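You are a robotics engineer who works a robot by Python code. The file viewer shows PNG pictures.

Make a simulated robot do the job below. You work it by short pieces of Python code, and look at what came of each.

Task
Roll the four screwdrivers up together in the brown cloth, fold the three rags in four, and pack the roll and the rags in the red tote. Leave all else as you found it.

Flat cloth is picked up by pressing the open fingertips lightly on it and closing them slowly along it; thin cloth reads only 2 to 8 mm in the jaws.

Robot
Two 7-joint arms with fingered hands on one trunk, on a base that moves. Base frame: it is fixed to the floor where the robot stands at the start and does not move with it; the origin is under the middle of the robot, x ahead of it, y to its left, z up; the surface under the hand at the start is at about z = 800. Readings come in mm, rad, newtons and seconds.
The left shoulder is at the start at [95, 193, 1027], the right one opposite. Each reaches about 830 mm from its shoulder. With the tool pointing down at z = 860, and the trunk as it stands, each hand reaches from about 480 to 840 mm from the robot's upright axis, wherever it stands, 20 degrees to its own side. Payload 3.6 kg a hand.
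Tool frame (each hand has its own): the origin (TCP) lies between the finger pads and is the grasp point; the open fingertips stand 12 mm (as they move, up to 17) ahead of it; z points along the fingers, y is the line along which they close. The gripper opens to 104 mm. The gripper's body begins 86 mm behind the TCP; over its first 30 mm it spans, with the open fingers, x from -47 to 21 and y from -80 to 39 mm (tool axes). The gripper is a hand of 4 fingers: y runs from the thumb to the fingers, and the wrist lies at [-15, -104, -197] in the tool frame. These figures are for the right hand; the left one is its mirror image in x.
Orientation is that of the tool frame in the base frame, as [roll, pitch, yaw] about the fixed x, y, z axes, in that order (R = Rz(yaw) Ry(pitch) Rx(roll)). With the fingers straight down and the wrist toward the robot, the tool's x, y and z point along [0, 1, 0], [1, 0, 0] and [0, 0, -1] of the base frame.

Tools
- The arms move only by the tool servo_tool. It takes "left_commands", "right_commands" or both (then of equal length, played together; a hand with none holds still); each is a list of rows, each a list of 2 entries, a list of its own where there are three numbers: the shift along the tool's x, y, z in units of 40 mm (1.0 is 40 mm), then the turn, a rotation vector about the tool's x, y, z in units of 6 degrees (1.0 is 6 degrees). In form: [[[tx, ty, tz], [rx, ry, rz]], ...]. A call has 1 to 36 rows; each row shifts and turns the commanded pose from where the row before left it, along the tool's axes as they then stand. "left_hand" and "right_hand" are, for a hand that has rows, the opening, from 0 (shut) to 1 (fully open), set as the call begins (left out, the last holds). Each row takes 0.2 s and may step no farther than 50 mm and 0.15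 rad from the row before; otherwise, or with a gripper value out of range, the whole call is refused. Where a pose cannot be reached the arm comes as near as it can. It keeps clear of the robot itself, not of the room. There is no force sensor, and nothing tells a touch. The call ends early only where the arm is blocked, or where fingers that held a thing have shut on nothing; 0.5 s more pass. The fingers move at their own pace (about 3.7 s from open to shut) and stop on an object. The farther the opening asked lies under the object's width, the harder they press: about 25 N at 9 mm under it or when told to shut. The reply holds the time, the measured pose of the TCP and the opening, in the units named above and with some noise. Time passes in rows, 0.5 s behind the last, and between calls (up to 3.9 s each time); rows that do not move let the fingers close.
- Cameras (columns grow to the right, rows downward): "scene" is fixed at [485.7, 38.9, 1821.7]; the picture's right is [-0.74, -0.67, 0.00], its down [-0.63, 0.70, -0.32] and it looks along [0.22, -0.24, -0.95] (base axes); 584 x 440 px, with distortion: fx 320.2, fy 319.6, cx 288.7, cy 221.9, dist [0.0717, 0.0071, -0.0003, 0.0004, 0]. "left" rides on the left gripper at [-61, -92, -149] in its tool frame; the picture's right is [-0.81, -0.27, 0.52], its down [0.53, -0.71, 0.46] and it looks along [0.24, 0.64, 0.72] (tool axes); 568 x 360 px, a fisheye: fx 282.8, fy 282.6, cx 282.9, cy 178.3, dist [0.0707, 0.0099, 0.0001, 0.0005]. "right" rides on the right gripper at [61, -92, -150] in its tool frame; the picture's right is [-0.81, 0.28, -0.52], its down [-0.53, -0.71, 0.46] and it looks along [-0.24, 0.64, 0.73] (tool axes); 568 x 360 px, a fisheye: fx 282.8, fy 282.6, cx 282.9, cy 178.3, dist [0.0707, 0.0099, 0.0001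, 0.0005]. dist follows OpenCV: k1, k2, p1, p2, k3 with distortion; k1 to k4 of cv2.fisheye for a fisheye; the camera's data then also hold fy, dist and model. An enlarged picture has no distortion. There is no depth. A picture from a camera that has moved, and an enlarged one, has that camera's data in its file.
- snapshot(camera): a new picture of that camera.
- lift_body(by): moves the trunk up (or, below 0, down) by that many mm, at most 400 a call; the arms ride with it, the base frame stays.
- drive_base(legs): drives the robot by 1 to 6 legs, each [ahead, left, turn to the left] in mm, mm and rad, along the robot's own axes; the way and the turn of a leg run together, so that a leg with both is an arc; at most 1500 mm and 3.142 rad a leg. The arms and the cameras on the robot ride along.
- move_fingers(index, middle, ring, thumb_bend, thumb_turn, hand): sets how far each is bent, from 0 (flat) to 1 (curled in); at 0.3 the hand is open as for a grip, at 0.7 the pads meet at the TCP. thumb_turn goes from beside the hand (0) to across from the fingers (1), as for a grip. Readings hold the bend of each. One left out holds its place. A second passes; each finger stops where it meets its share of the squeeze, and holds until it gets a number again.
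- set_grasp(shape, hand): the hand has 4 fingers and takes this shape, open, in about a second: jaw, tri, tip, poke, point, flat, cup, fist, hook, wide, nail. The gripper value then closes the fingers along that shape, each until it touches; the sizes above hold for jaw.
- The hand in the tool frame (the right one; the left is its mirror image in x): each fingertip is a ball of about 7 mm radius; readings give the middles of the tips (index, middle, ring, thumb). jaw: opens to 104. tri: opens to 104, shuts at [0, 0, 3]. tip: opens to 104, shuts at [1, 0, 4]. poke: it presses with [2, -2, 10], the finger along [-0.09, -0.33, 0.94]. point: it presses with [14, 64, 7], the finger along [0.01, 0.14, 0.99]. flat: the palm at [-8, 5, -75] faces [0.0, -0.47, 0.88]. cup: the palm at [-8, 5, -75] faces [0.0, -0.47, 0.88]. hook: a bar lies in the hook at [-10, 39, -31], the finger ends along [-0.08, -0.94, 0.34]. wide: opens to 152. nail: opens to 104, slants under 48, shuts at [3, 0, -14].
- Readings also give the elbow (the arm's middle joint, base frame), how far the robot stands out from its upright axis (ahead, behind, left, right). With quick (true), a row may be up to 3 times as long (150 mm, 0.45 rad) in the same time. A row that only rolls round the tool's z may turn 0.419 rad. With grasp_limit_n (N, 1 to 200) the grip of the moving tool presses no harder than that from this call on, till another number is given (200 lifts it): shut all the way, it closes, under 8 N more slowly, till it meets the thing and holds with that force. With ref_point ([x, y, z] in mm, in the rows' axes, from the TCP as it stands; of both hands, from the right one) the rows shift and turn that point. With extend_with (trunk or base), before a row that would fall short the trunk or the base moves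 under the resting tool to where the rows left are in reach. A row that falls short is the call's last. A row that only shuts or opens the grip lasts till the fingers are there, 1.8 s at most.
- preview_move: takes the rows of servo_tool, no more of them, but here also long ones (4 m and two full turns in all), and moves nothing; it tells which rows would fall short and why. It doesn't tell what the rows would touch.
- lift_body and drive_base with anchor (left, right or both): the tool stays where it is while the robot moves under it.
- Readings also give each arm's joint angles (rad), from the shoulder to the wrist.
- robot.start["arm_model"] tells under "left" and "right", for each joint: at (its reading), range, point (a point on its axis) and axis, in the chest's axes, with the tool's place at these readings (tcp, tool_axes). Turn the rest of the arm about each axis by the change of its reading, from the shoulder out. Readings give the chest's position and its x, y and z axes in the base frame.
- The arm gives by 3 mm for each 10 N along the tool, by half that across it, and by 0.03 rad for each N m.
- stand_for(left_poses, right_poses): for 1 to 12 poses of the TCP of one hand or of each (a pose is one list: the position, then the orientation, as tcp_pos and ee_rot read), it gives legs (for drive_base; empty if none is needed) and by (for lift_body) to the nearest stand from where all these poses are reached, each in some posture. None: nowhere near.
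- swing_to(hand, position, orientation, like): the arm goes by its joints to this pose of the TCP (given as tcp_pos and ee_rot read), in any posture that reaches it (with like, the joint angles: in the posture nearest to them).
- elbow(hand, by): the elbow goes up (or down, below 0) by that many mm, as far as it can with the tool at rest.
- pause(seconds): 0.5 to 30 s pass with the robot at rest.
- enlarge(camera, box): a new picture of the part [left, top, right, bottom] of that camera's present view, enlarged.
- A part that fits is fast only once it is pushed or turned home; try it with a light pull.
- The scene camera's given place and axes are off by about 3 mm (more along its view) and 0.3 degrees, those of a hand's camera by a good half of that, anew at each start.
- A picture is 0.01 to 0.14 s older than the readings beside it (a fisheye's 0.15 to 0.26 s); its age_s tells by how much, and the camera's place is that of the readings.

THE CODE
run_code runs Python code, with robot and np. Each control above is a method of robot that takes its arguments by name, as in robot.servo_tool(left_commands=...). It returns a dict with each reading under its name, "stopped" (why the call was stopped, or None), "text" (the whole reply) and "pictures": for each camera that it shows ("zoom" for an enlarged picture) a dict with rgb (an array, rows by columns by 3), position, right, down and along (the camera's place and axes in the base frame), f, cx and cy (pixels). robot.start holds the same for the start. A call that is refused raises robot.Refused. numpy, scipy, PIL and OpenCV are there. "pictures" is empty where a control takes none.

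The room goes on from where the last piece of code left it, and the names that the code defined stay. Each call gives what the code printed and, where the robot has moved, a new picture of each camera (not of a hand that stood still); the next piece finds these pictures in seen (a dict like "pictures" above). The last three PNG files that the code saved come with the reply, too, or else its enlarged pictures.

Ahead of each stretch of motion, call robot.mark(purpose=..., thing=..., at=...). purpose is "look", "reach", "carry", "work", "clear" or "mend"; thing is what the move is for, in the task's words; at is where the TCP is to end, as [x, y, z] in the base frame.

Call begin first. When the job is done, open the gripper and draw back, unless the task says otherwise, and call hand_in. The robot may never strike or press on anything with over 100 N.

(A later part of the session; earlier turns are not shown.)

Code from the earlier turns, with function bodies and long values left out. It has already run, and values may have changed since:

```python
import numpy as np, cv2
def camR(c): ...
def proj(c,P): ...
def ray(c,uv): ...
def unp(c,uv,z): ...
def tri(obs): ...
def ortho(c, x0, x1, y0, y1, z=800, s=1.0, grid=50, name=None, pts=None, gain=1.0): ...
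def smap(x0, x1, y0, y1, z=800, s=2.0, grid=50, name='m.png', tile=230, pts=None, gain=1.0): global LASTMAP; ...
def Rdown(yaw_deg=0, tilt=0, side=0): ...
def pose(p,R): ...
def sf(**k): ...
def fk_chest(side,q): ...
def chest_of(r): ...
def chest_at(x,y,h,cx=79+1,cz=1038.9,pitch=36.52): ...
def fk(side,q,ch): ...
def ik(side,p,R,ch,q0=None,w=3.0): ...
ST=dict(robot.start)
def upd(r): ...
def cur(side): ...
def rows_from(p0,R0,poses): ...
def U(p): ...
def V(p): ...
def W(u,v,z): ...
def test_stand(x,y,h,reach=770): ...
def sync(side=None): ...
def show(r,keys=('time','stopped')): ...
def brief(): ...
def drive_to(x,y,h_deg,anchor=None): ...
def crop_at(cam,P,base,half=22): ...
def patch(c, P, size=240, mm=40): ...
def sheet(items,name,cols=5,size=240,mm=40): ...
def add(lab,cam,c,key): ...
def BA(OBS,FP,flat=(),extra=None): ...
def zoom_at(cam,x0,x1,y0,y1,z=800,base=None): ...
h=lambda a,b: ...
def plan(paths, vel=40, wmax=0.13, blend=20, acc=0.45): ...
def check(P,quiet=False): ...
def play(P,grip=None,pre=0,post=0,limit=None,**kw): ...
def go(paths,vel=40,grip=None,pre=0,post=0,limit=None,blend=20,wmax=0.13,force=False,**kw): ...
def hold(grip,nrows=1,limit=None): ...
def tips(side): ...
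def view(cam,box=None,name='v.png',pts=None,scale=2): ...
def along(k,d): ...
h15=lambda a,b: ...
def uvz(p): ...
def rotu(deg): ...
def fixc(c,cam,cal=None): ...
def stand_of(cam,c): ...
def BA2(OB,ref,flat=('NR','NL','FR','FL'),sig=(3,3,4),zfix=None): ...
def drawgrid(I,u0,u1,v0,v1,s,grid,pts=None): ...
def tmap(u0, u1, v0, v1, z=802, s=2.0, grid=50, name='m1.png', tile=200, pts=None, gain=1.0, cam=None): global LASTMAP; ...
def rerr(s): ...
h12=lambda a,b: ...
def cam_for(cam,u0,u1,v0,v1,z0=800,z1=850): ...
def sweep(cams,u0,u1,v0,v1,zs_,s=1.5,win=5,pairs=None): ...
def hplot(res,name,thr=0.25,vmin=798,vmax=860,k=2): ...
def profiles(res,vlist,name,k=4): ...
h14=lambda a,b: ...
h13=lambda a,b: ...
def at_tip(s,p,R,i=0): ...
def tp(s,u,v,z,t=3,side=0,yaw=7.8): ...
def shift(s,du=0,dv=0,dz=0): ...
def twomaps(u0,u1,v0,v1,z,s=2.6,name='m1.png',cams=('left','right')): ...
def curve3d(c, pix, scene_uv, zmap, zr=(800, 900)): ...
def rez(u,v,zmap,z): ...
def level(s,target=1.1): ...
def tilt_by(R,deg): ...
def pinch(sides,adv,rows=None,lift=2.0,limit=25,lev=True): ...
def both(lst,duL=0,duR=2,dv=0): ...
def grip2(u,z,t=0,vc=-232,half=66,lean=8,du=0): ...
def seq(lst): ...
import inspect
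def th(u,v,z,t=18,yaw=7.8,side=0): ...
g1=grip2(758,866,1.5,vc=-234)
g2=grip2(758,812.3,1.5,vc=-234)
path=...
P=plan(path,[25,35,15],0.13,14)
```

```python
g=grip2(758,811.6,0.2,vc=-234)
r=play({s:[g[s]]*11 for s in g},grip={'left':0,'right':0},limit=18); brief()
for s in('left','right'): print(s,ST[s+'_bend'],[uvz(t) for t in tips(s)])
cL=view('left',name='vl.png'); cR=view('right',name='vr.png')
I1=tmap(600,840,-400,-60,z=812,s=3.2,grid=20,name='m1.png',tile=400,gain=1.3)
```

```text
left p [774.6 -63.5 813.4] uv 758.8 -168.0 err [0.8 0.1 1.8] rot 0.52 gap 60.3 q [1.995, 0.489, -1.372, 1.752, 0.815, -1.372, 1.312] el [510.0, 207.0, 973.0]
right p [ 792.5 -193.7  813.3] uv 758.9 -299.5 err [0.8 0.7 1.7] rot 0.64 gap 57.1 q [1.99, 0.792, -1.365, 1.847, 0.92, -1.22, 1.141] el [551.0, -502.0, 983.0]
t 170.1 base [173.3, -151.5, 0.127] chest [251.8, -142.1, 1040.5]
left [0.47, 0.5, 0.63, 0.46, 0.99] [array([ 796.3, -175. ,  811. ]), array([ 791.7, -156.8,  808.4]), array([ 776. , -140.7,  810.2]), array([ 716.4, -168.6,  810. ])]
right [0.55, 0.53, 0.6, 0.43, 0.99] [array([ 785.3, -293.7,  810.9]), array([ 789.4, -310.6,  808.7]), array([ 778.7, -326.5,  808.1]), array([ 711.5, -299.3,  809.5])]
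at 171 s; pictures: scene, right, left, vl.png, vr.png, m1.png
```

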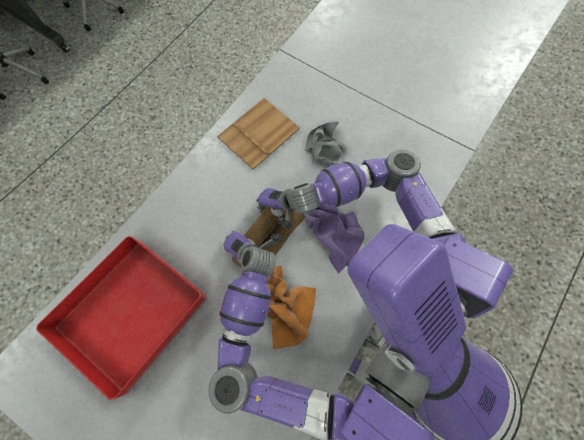

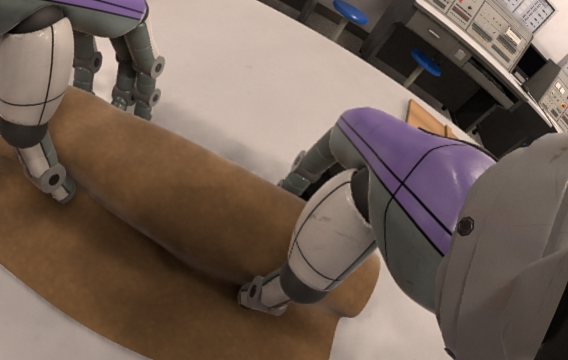

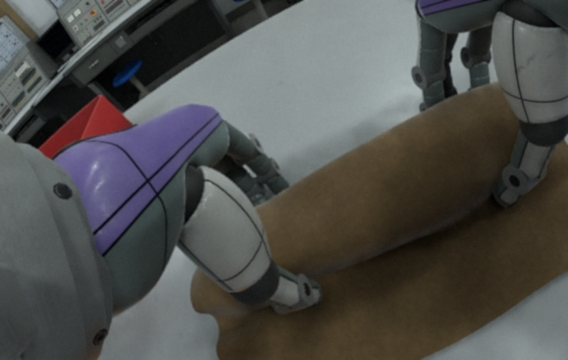

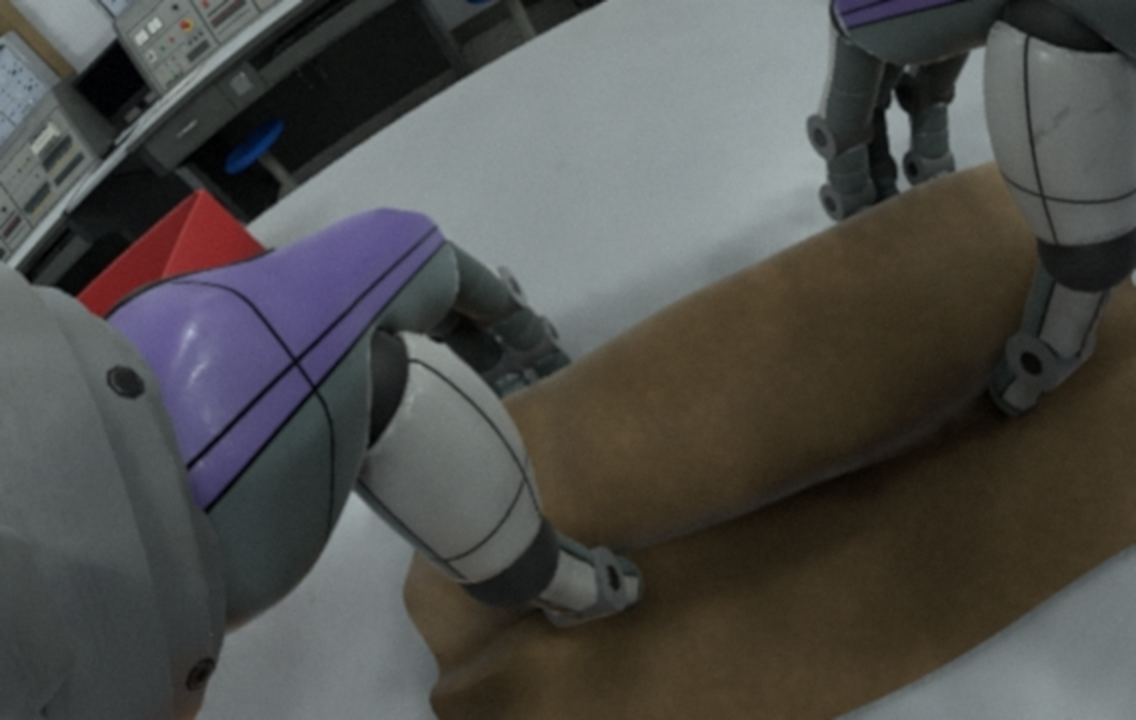

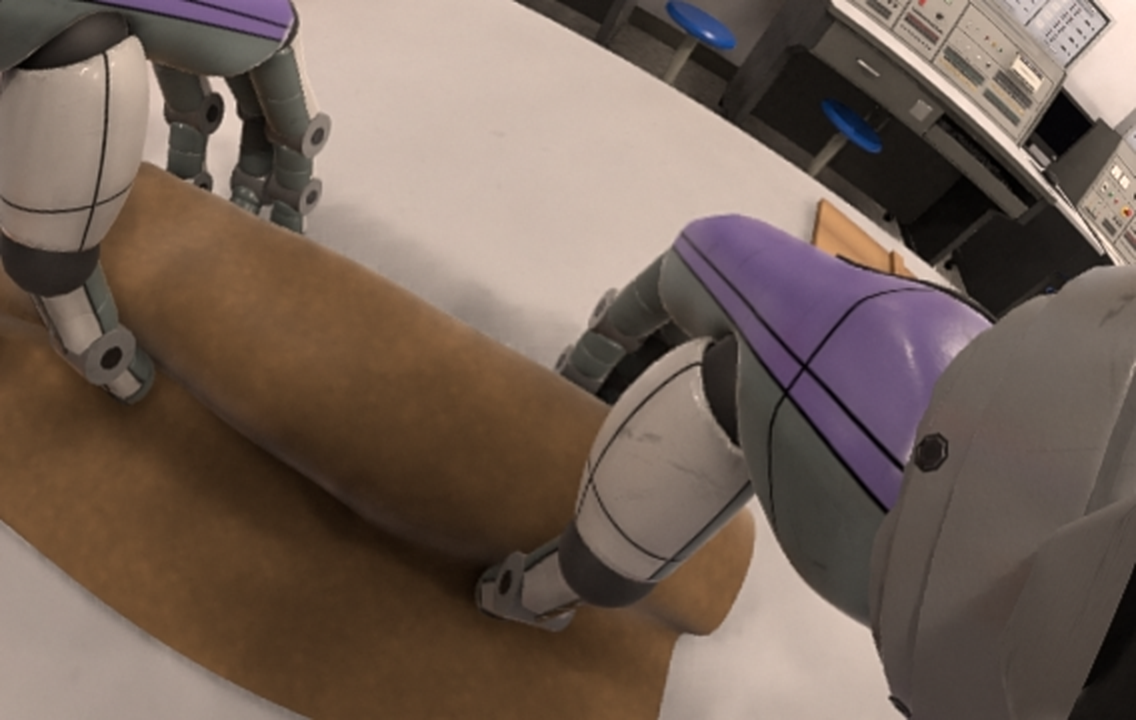

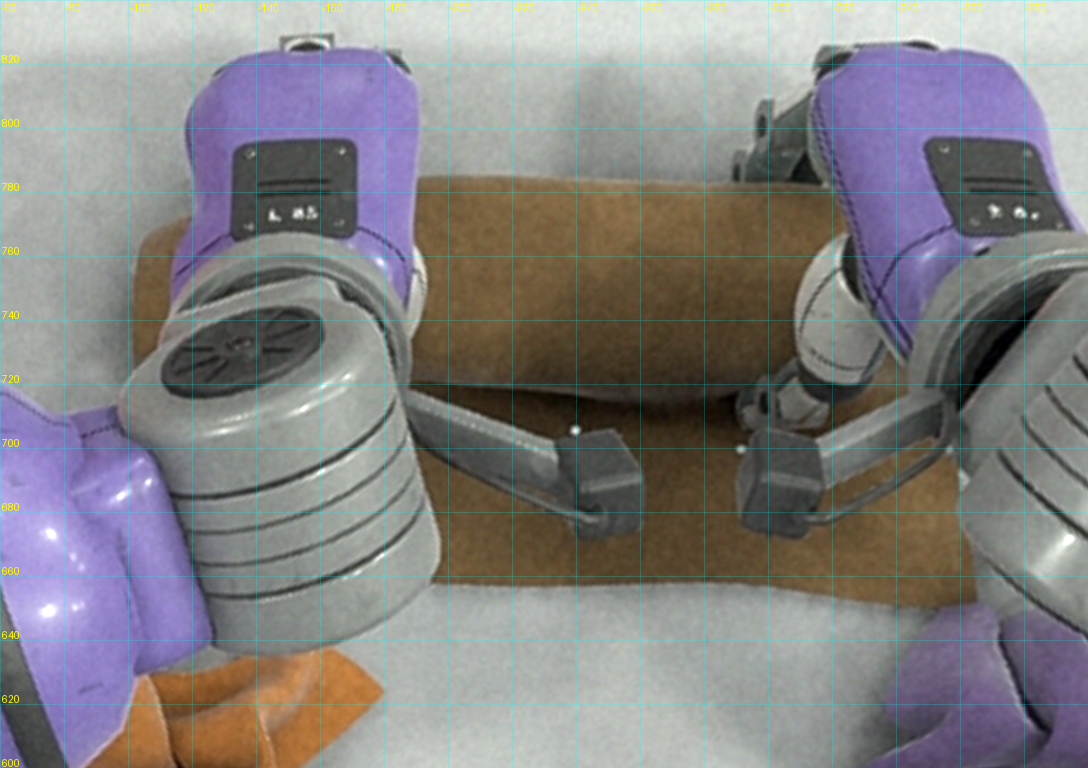

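```python
robot.mark(purpose='work',thing='brown cloth roll',at=[float(x) for x in W(870,-234,814)])
ga=grip2(758,822,0.2,vc=-234); gb=grip2(768,848,0.2,vc=-234)
r=go({s:[ga[s],gb[s]] for s in ga},vel=[5,9],blend=5); brief()
for s in('left','right'): print(s,ST[s+'_bend'],[uvz(t) for t in tips(s)])
cL=view('left',name='vl.png'); cR=view('right',name='vr.png')
```

```text
6 rows: every row is in reach
left p [783.7 -62.2 847.7] uv 768.0 -168.0 err [ 0.   0.  -0.3] rot 0.12 gap 7.2 q [2.046, 0.471, -1.328, 1.71, 0.881, -1.41, 1.26] el [515.0, 203.0, 990.0]
right p [ 801.6 -193.   848.1] uv 768.0 -300.0 err [-0.  -0.   0.1] rot 0.24 gap 4.1 q [2.061, 0.77, -1.346, 1.801, 1.004, -1.265, 1.094] el [557.0, -496.0, 1001.0]
t 173.9 base [173.3, -151.5, 0.127] chest [251.9, -142.2, 1041.7]
left [0.69, 0.7, 0.71, 0.64, 1.0] [array([ 779. , -174.6,  845.7]), array([ 773.7, -158.8,  840.2]), array([ 769.6, -141.2,  844. ]), array([ 756.7, -168.7,  846.5])]
right [0.7, 0.72, 0.72, 0.55, 1.0] [array([ 769.6, -294. ,  844.8]), array([ 766.5, -312.1,  843. ]), array([ 768.2, -327.1,  843.2]), array([ 734.9, -297.4,  845.6])]
at 174 s; pictures: scene, right, left, vl.png, vr.png
```

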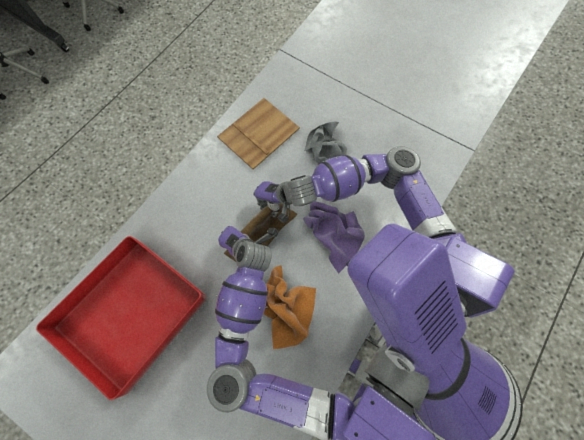

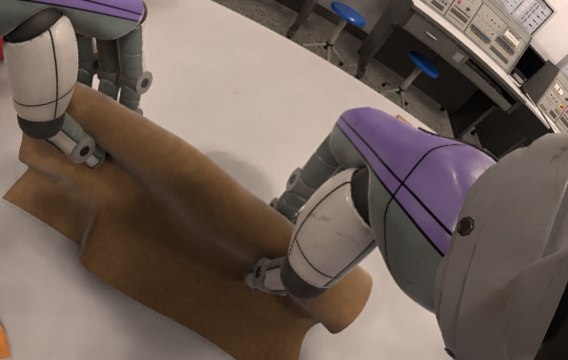

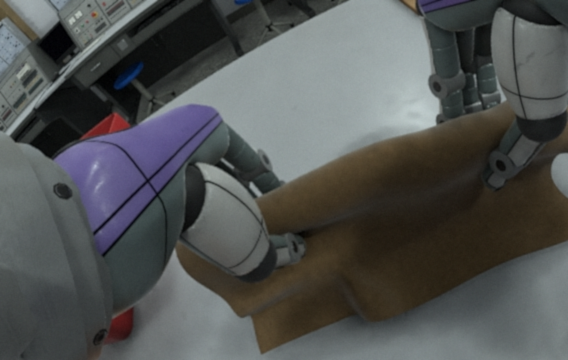

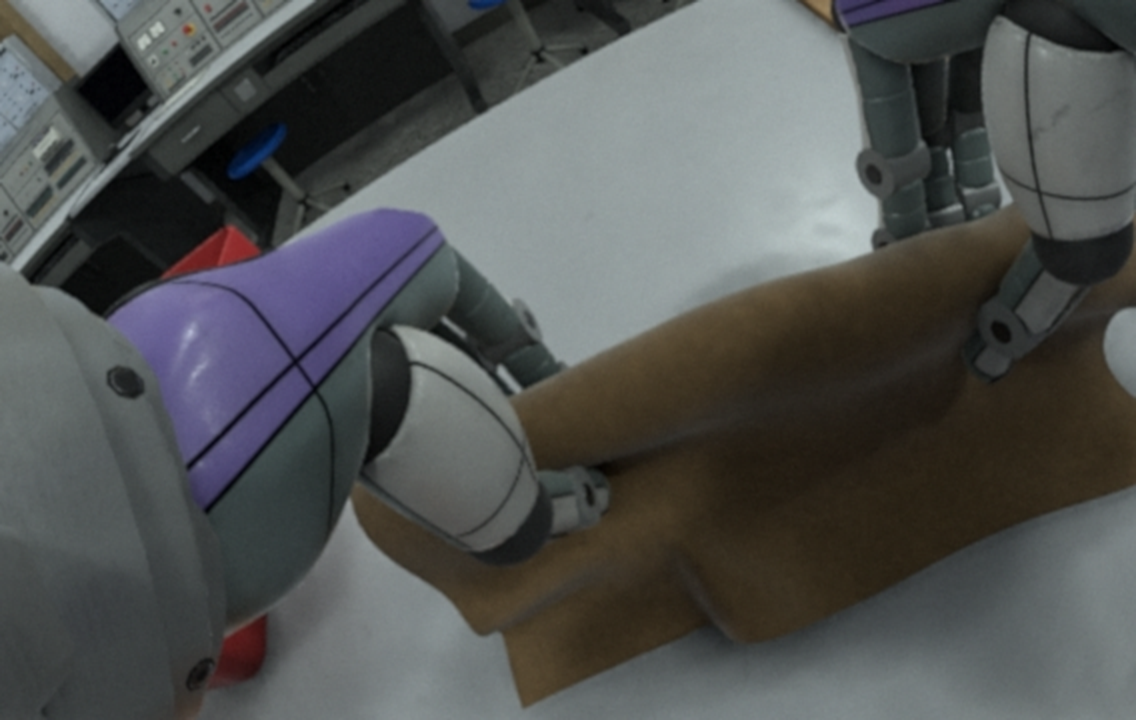

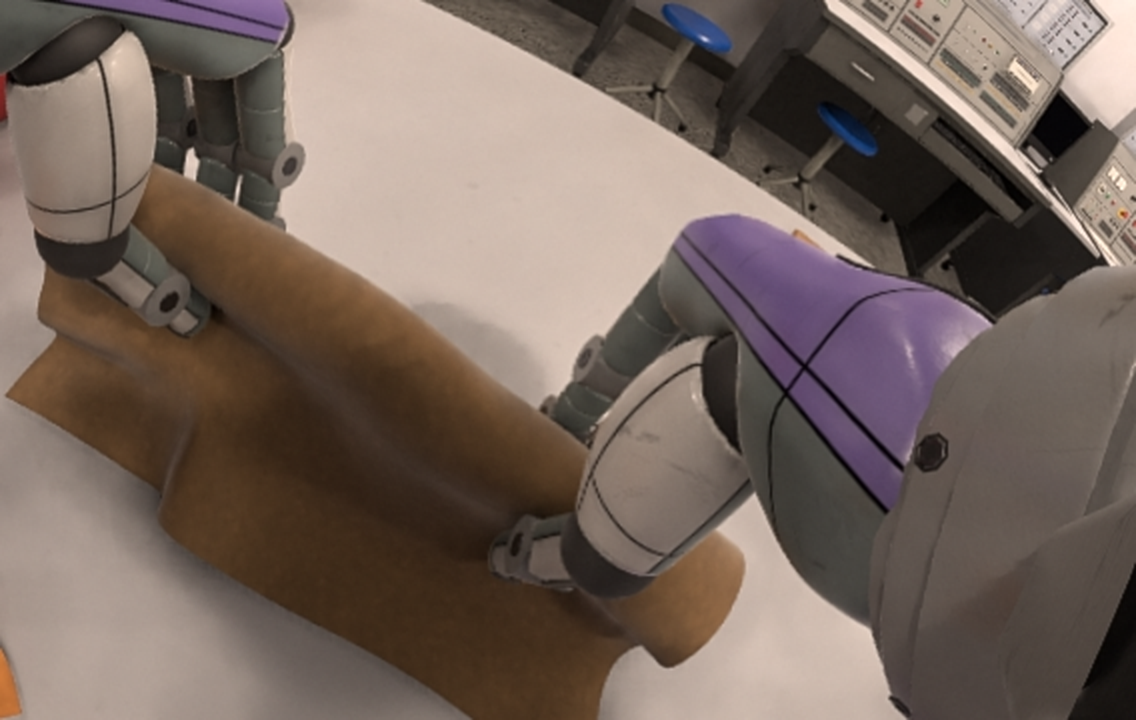

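```python
I1=tmap(620,860,-420,-40,z=825,s=2.9,grid=20,name='m1.png',tile=400,gain=1.3)
a=view('left',[150,110,568,360],name='vl.png',scale=2); b=view('right',[0,60,420,360],name='vr.png',scale=2)
print(a['rgb'].shape)
```

```text
(568, 568, 3)
at 174 s; pictures: m1.png, vl.png, vr.png
```

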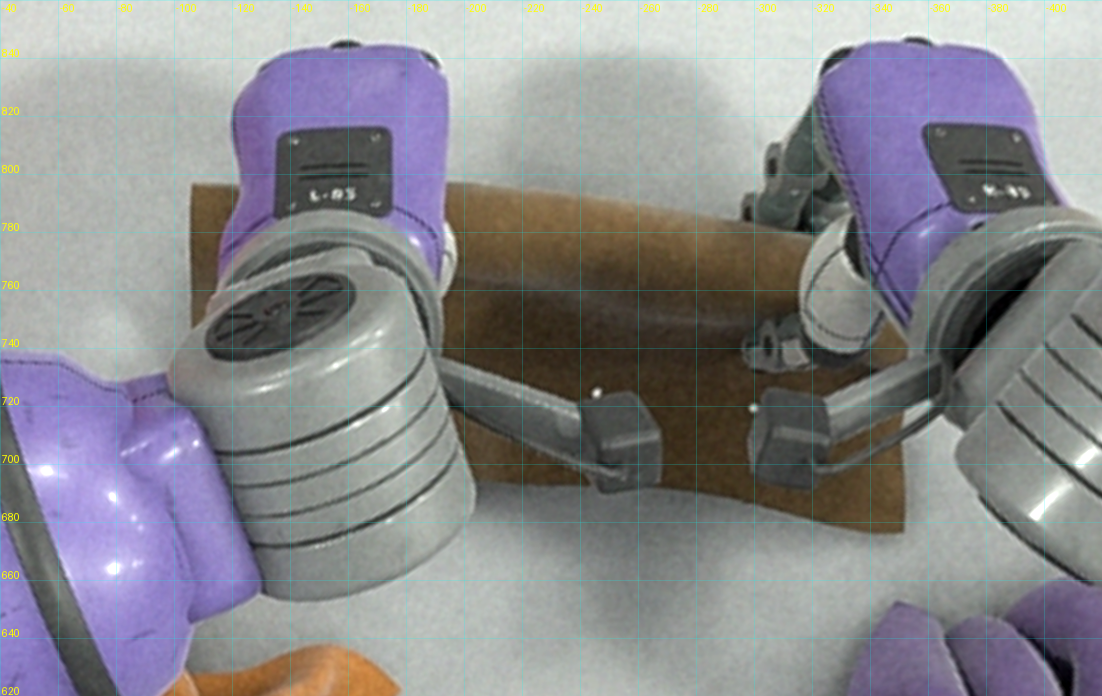

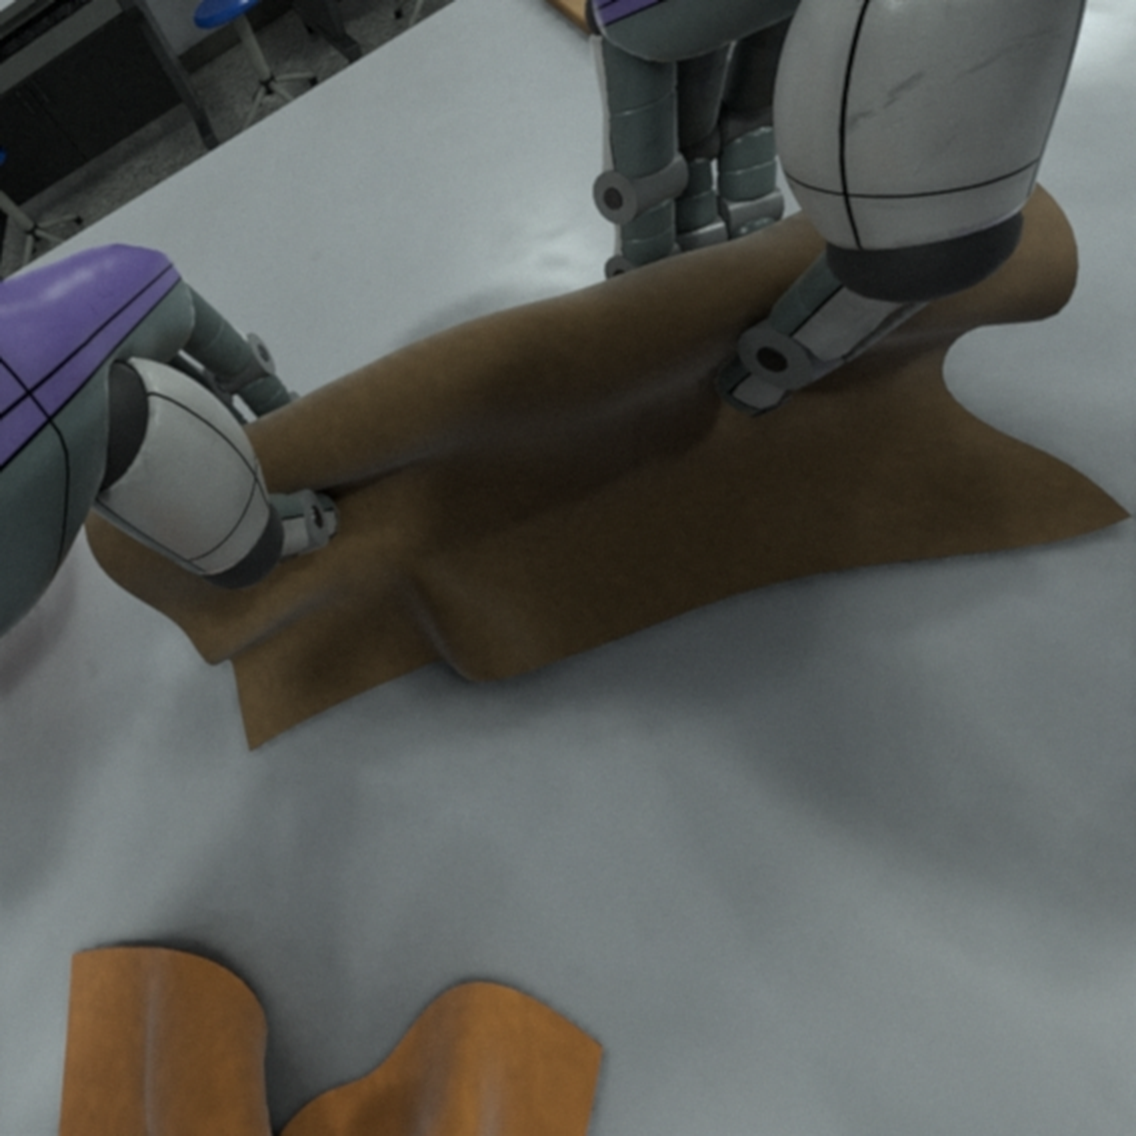

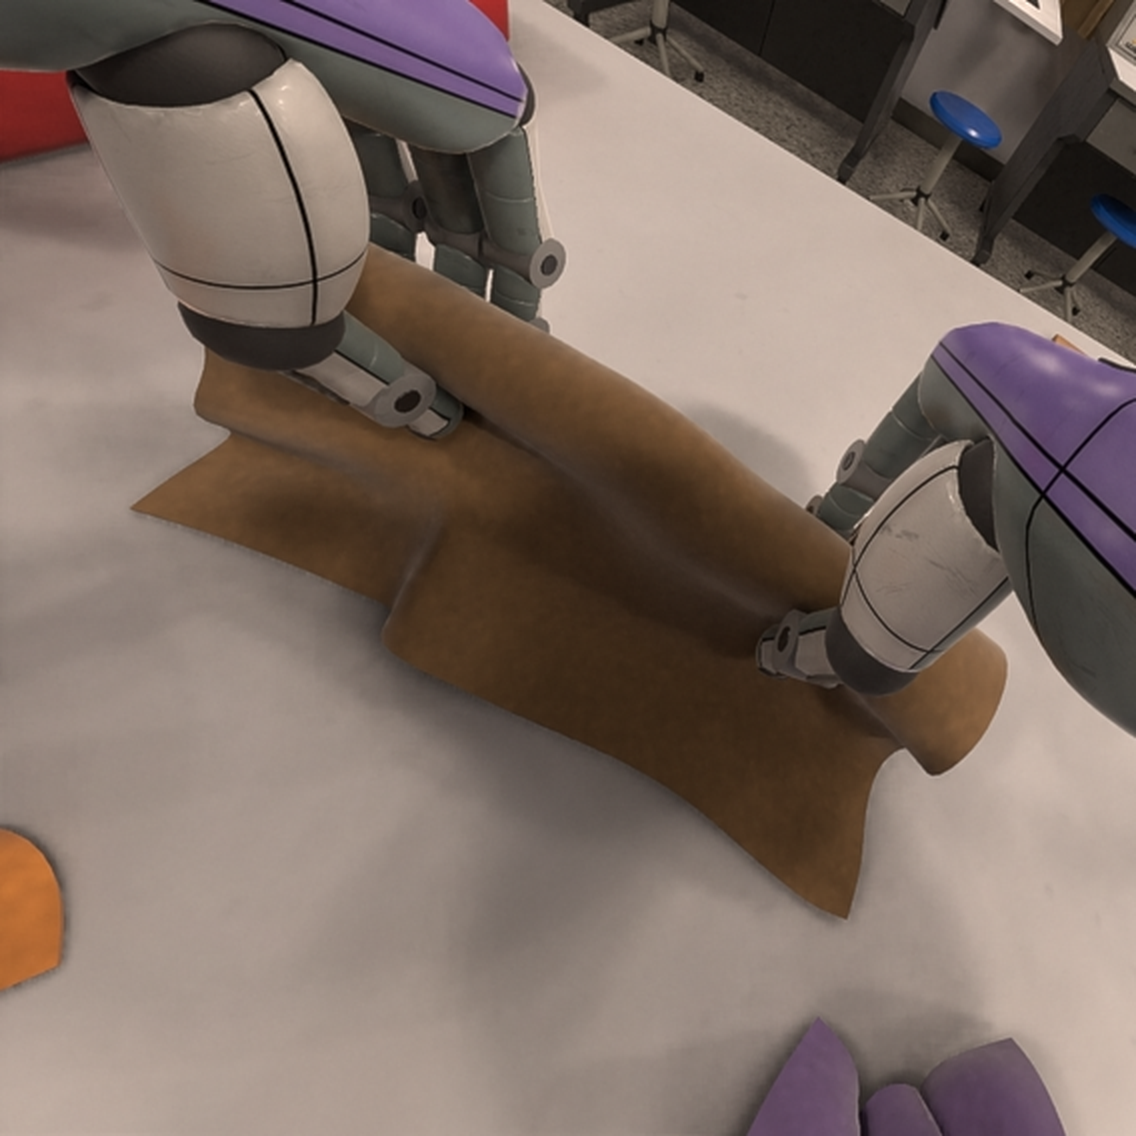

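```python
ga=grip2(800,880,0.2,vc=-234); gb=grip2(880,892,0.2,vc=-232)
r=go({s:[ga[s],gb[s]] for s in ga},vel=[14,22],blend=20); brief()
for s in('left','right'): print(s,ST[s+'_bend'],[uvz(t) for t in tips(s)])
I1=tmap(720,960,-420,-40,z=860,s=2.9,grid=20,name='m1.png',tile=400,gain=1.3)
a=view('left',name='vl.png',scale=2); b=view('right',name='vr.png',scale=2)
```

```text
8 rows: every row is in reach
left p [894.1 -44.7 892.6] uv 879.8 -165.6 err [-0.3  0.3  0.6] rot 0.03 gap 7.0 q [2.168, 0.237, -1.281, 1.059, 1.009, -1.255, 0.873] el [545.0, 136.0, 1026.0]
right p [ 912.  -176.3  891.9] uv 879.6 -298.4 err [-0.3 -0.5 -0.1] rot 0.21 gap 4.3 q [2.162, 0.476, -1.288, 1.164, 1.122, -1.204, 0.728] el [595.0, -412.1, 1025.0]
t 176.4 base [173.3, -151.5, 0.127] chest [252.0, -142.2, 1041.5]
left [0.7, 0.7, 0.71, 0.64, 1.0] [array([ 889.5, -173.4,  891.2]), array([ 885.1, -159.9,  885.5]), array([ 881.2, -137.8,  889. ]), array([ 867. , -167.9,  890.7])]
right [0.7, 0.72, 0.72, 0.55, 1.0] [array([ 881.3, -292.4,  888.6]), array([ 878.1, -310.5,  886.7]), array([ 879.9, -325.5,  886.9]), array([ 846.6, -295.9,  889.5])]
at 177 s; pictures: scene, right, left, m1.png, vl.png, vr.png
```

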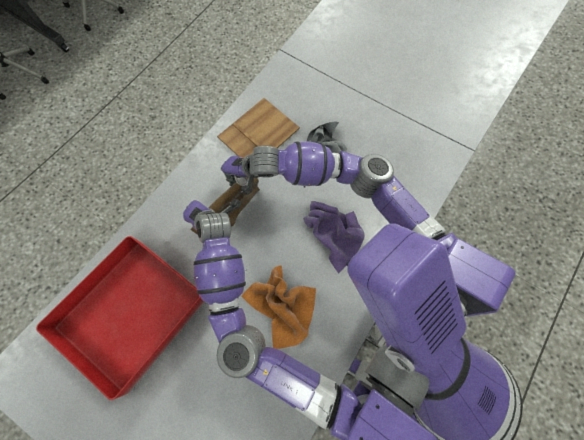

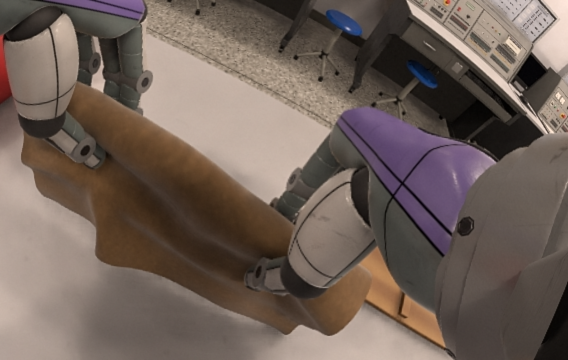

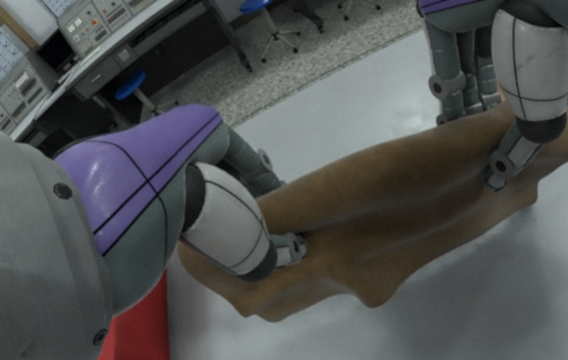

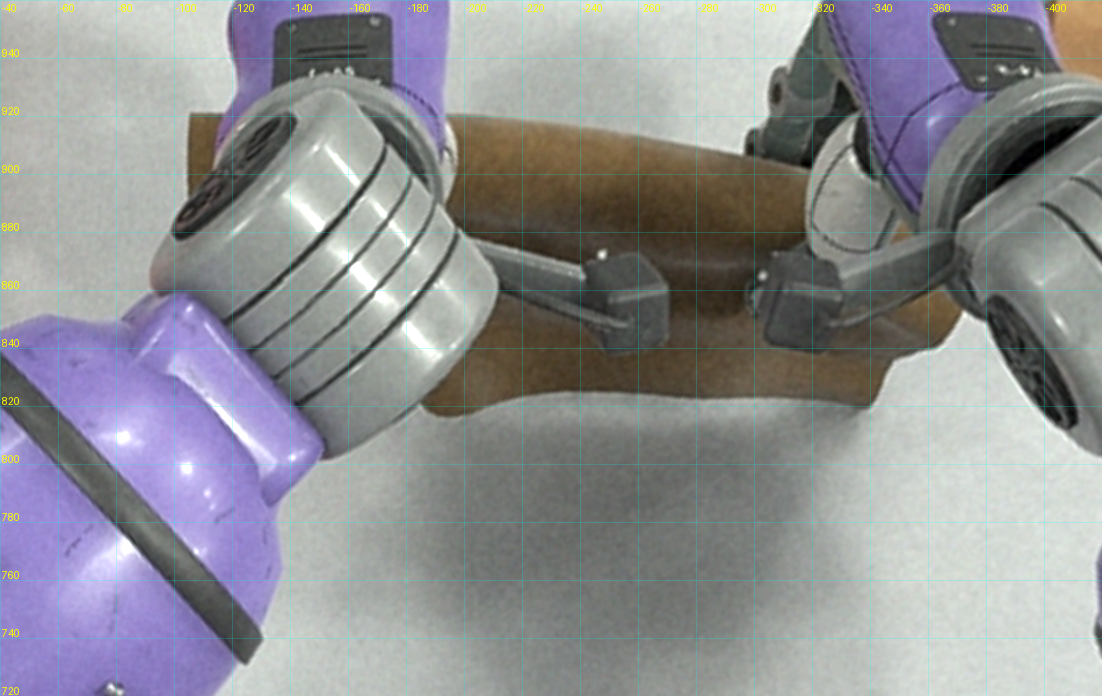

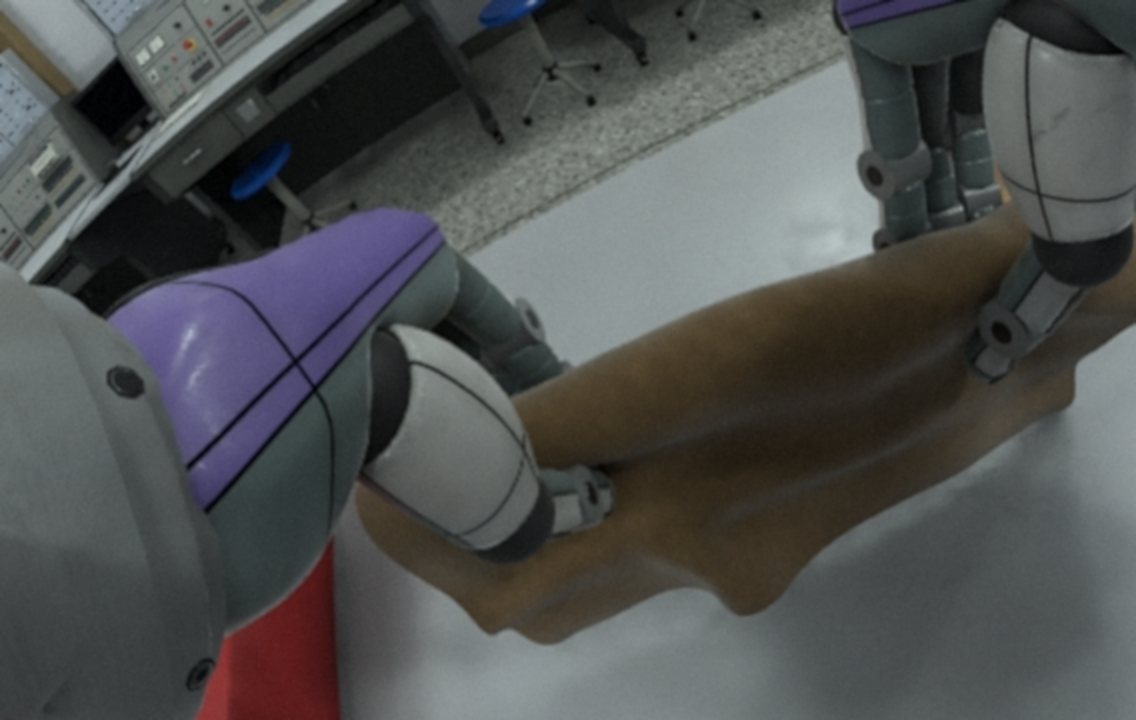

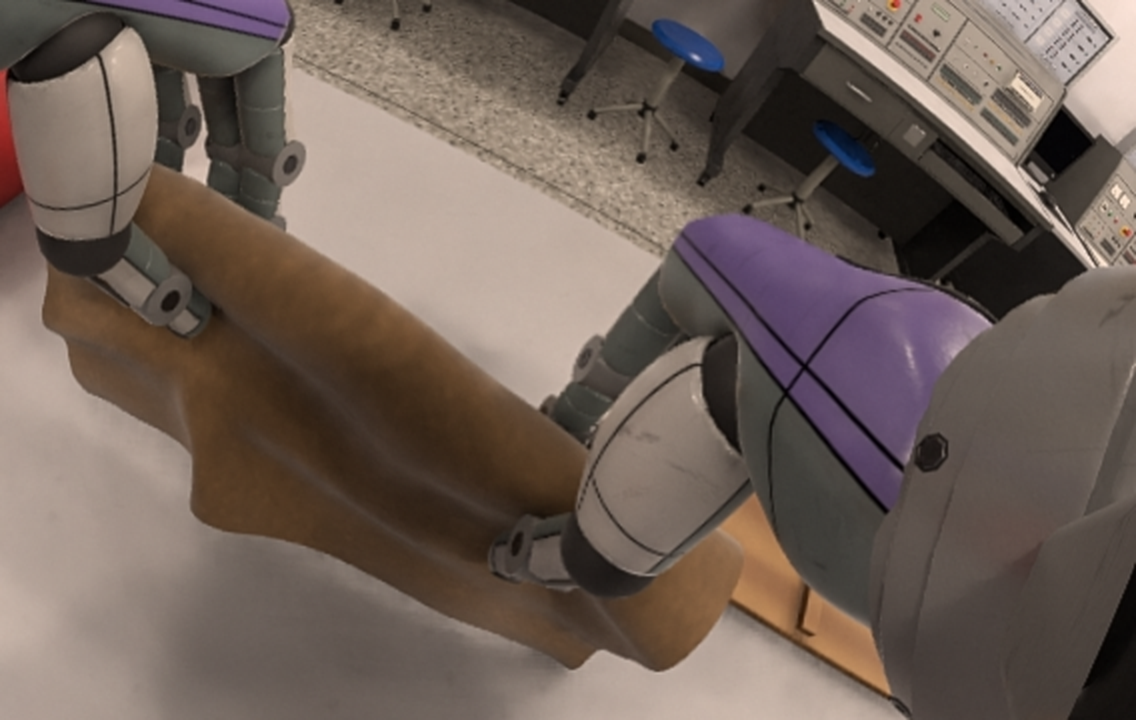

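```python
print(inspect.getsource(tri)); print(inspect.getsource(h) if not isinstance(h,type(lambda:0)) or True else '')
for pl,pr in [((745,612),(203,522)),((1072,405),(575,668)),((545,643),(76,385)),((492,632),(45,325))]:
    print(tri(a,h(*pl),b,h(*pr)) if False else '',end='')
    try:
        X=tri([(a,h(pl)),(b,h(pr))])
    except Exception as e:
        print('err',e); break
    print(X)
```

```text
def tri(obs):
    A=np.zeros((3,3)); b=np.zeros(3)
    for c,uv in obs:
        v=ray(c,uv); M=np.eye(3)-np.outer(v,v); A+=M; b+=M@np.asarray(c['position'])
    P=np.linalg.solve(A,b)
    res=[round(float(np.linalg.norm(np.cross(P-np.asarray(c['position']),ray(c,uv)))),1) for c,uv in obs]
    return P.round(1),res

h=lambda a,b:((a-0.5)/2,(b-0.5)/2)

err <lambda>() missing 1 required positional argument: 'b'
at 177 s; pictures: none, as the robot has not moved
```

```python
for pl,pr in [((745,612),(203,522)),((1072,405),(575,668)),((545,643),(76,385)),((492,632),(45,325))]:
    X,res=tri([(a,h(*pl)),(b,h(*pr))]); print(uvz(X),res)
```

```text
[ 828.  -191.5  816.3] [0.2, 0.2]
[ 838.7 -359.1  806.7] [1.3, 1.3]
[ 848.8 -106.9  813.8] [0.3, 0.3]
[ 850.4 -103.2  853.3] [0.5, 0.5]
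at 177 s; pictures: none, as the robot has not moved
```

```python
K=[grip2(958,895,12,vc=-230),grip2(945,886,12,vc=-230),grip2(895,868,11,vc=-230),grip2(865,848,8,vc=-230)]
P=plan({s:[k[s] for k in K] for s in('left','right')},[25,14,16,12],0.13,8)
if check(P):
    play(P); brief()
    for s in('left','right'): print(s,ST[s+'_bend'],[uvz(t) for t in tips(s)])
    I1=tmap(760,1000,-420,-40,z=810,s=2.9,grid=20,name='m1.png',tile=400,gain=1.3)
    a=view('left',name='vl.png',scale=2); b=view('right',name='vr.png',scale=2)
```

```text
12 rows: every row is in reach
left p [878.8 -45.2 848.2] uv 864.5 -164.0 err [-0.5 -0.1  0.2] rot 0.21 gap 7.0 q [2.058, 0.361, -1.346, 1.349, 0.794, -1.169, 1.093] el [530.0, 171.0, 991.0]
right p [ 896.6 -176.6  848.2] uv 864.3 -296.6 err [-0.6 -0.7  0.2] rot 0.24 gap 4.3 q [2.058, 0.6, -1.347, 1.433, 0.92, -1.068, 0.942] el [580.0, -449.0, 996.0]
t 179.7 base [173.3, -151.5, 0.127] chest [252.0, -142.2, 1041.5]
left [0.7, 0.7, 0.71, 0.64, 1.0] [array([ 874.3, -171.8,  848.1]), array([ 870.8, -158.3,  842. ]), array([ 866.5, -136.2,  844.9]), array([ 852.1, -166.3,  844.5])]
right [0.7, 0.72, 0.72, 0.55, 1.0] [array([ 866.4, -290.6,  845.1]), array([ 863.5, -308.8,  842.9]), array([ 865.2, -323.7,  843.4]), array([ 831.9, -294.2,  841.4])]
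at 180 s; pictures: scene, right, left, m1.png, vl.png, vr.png
```

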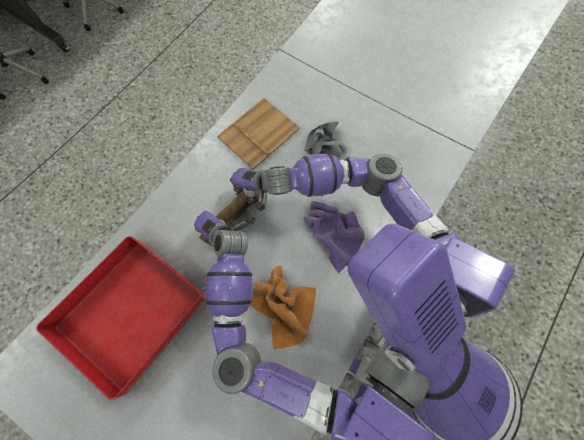

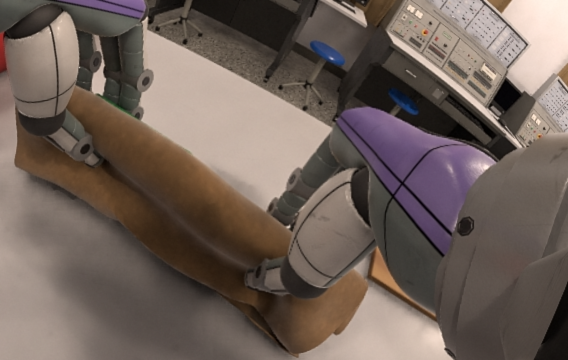

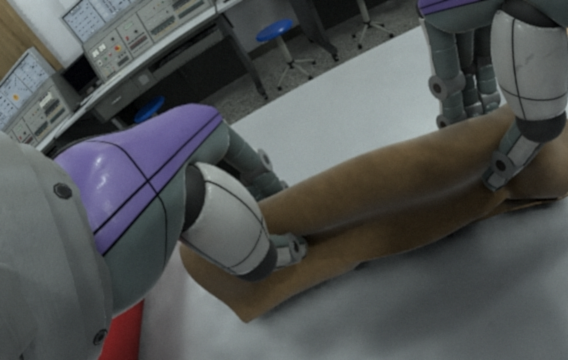

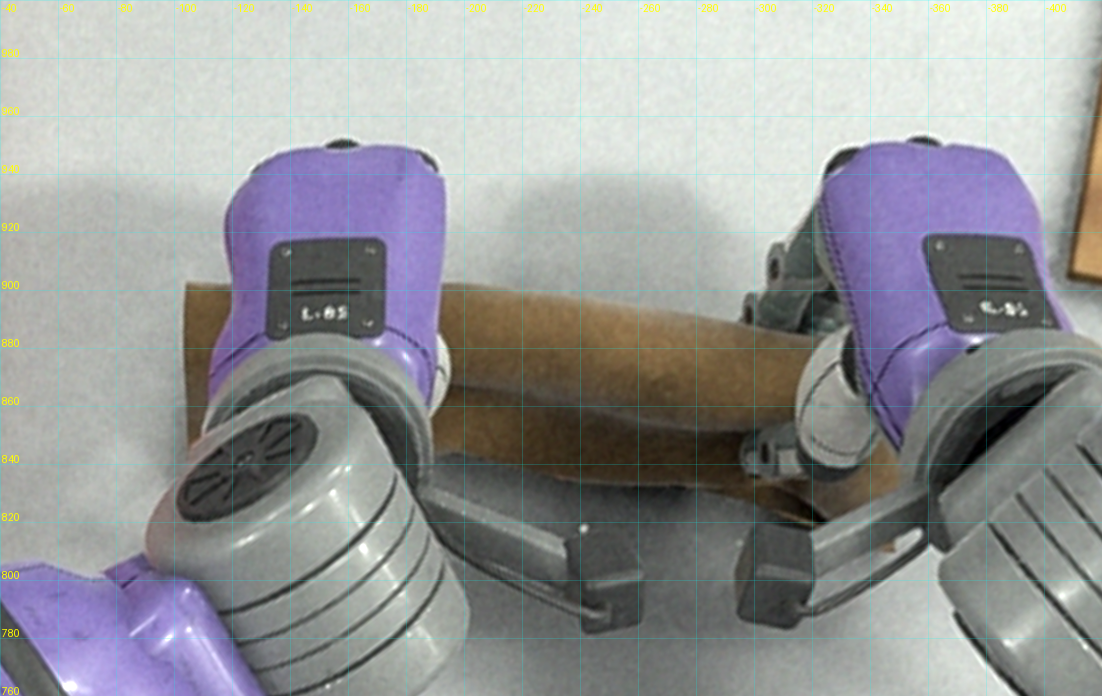

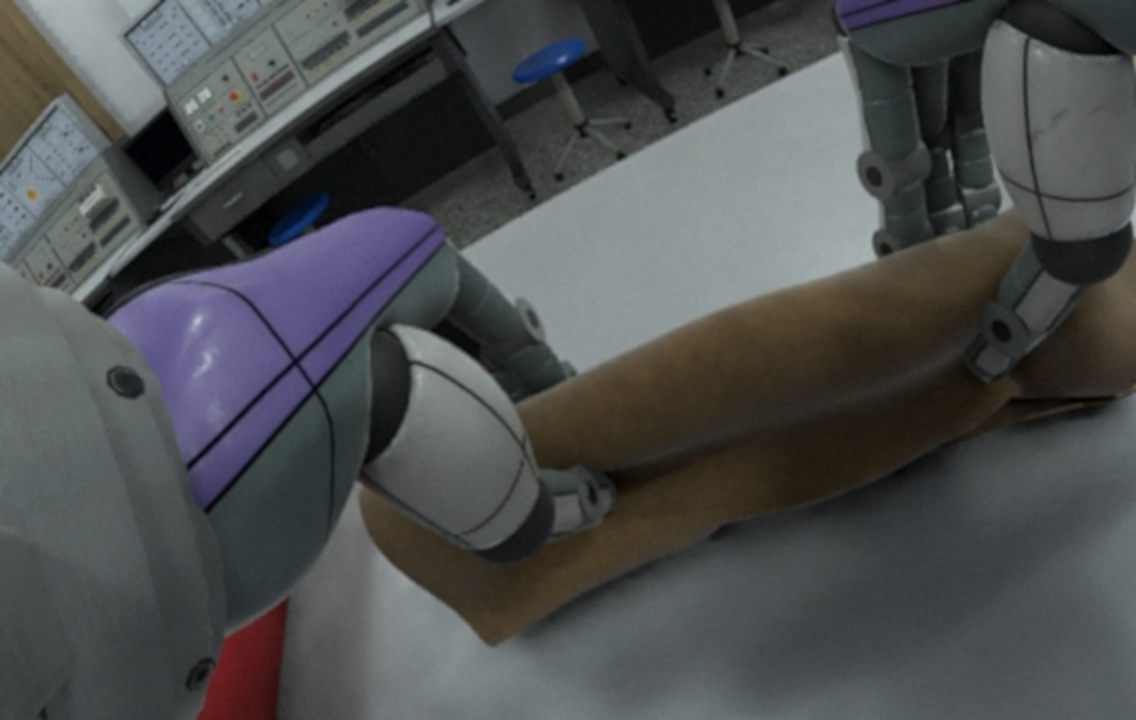

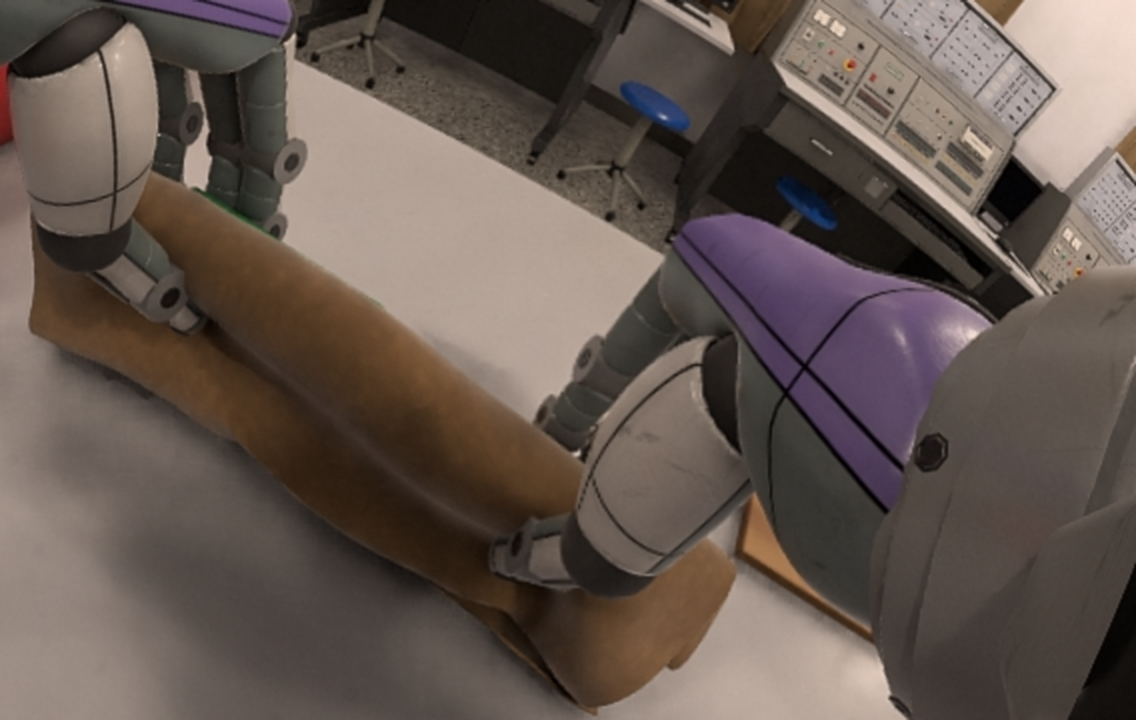

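```python
b1=view('right',[60,60,220,180],name='vr.png',scale=2)
a1=view('left',[200,130,340,240],name='vl.png',scale=1.6)
b2=view('right',[200,230,400,360],name='vr2.png',scale=1.6)
```

```text
at 180 s; pictures: vr.png, vl.png, vr2.png
```

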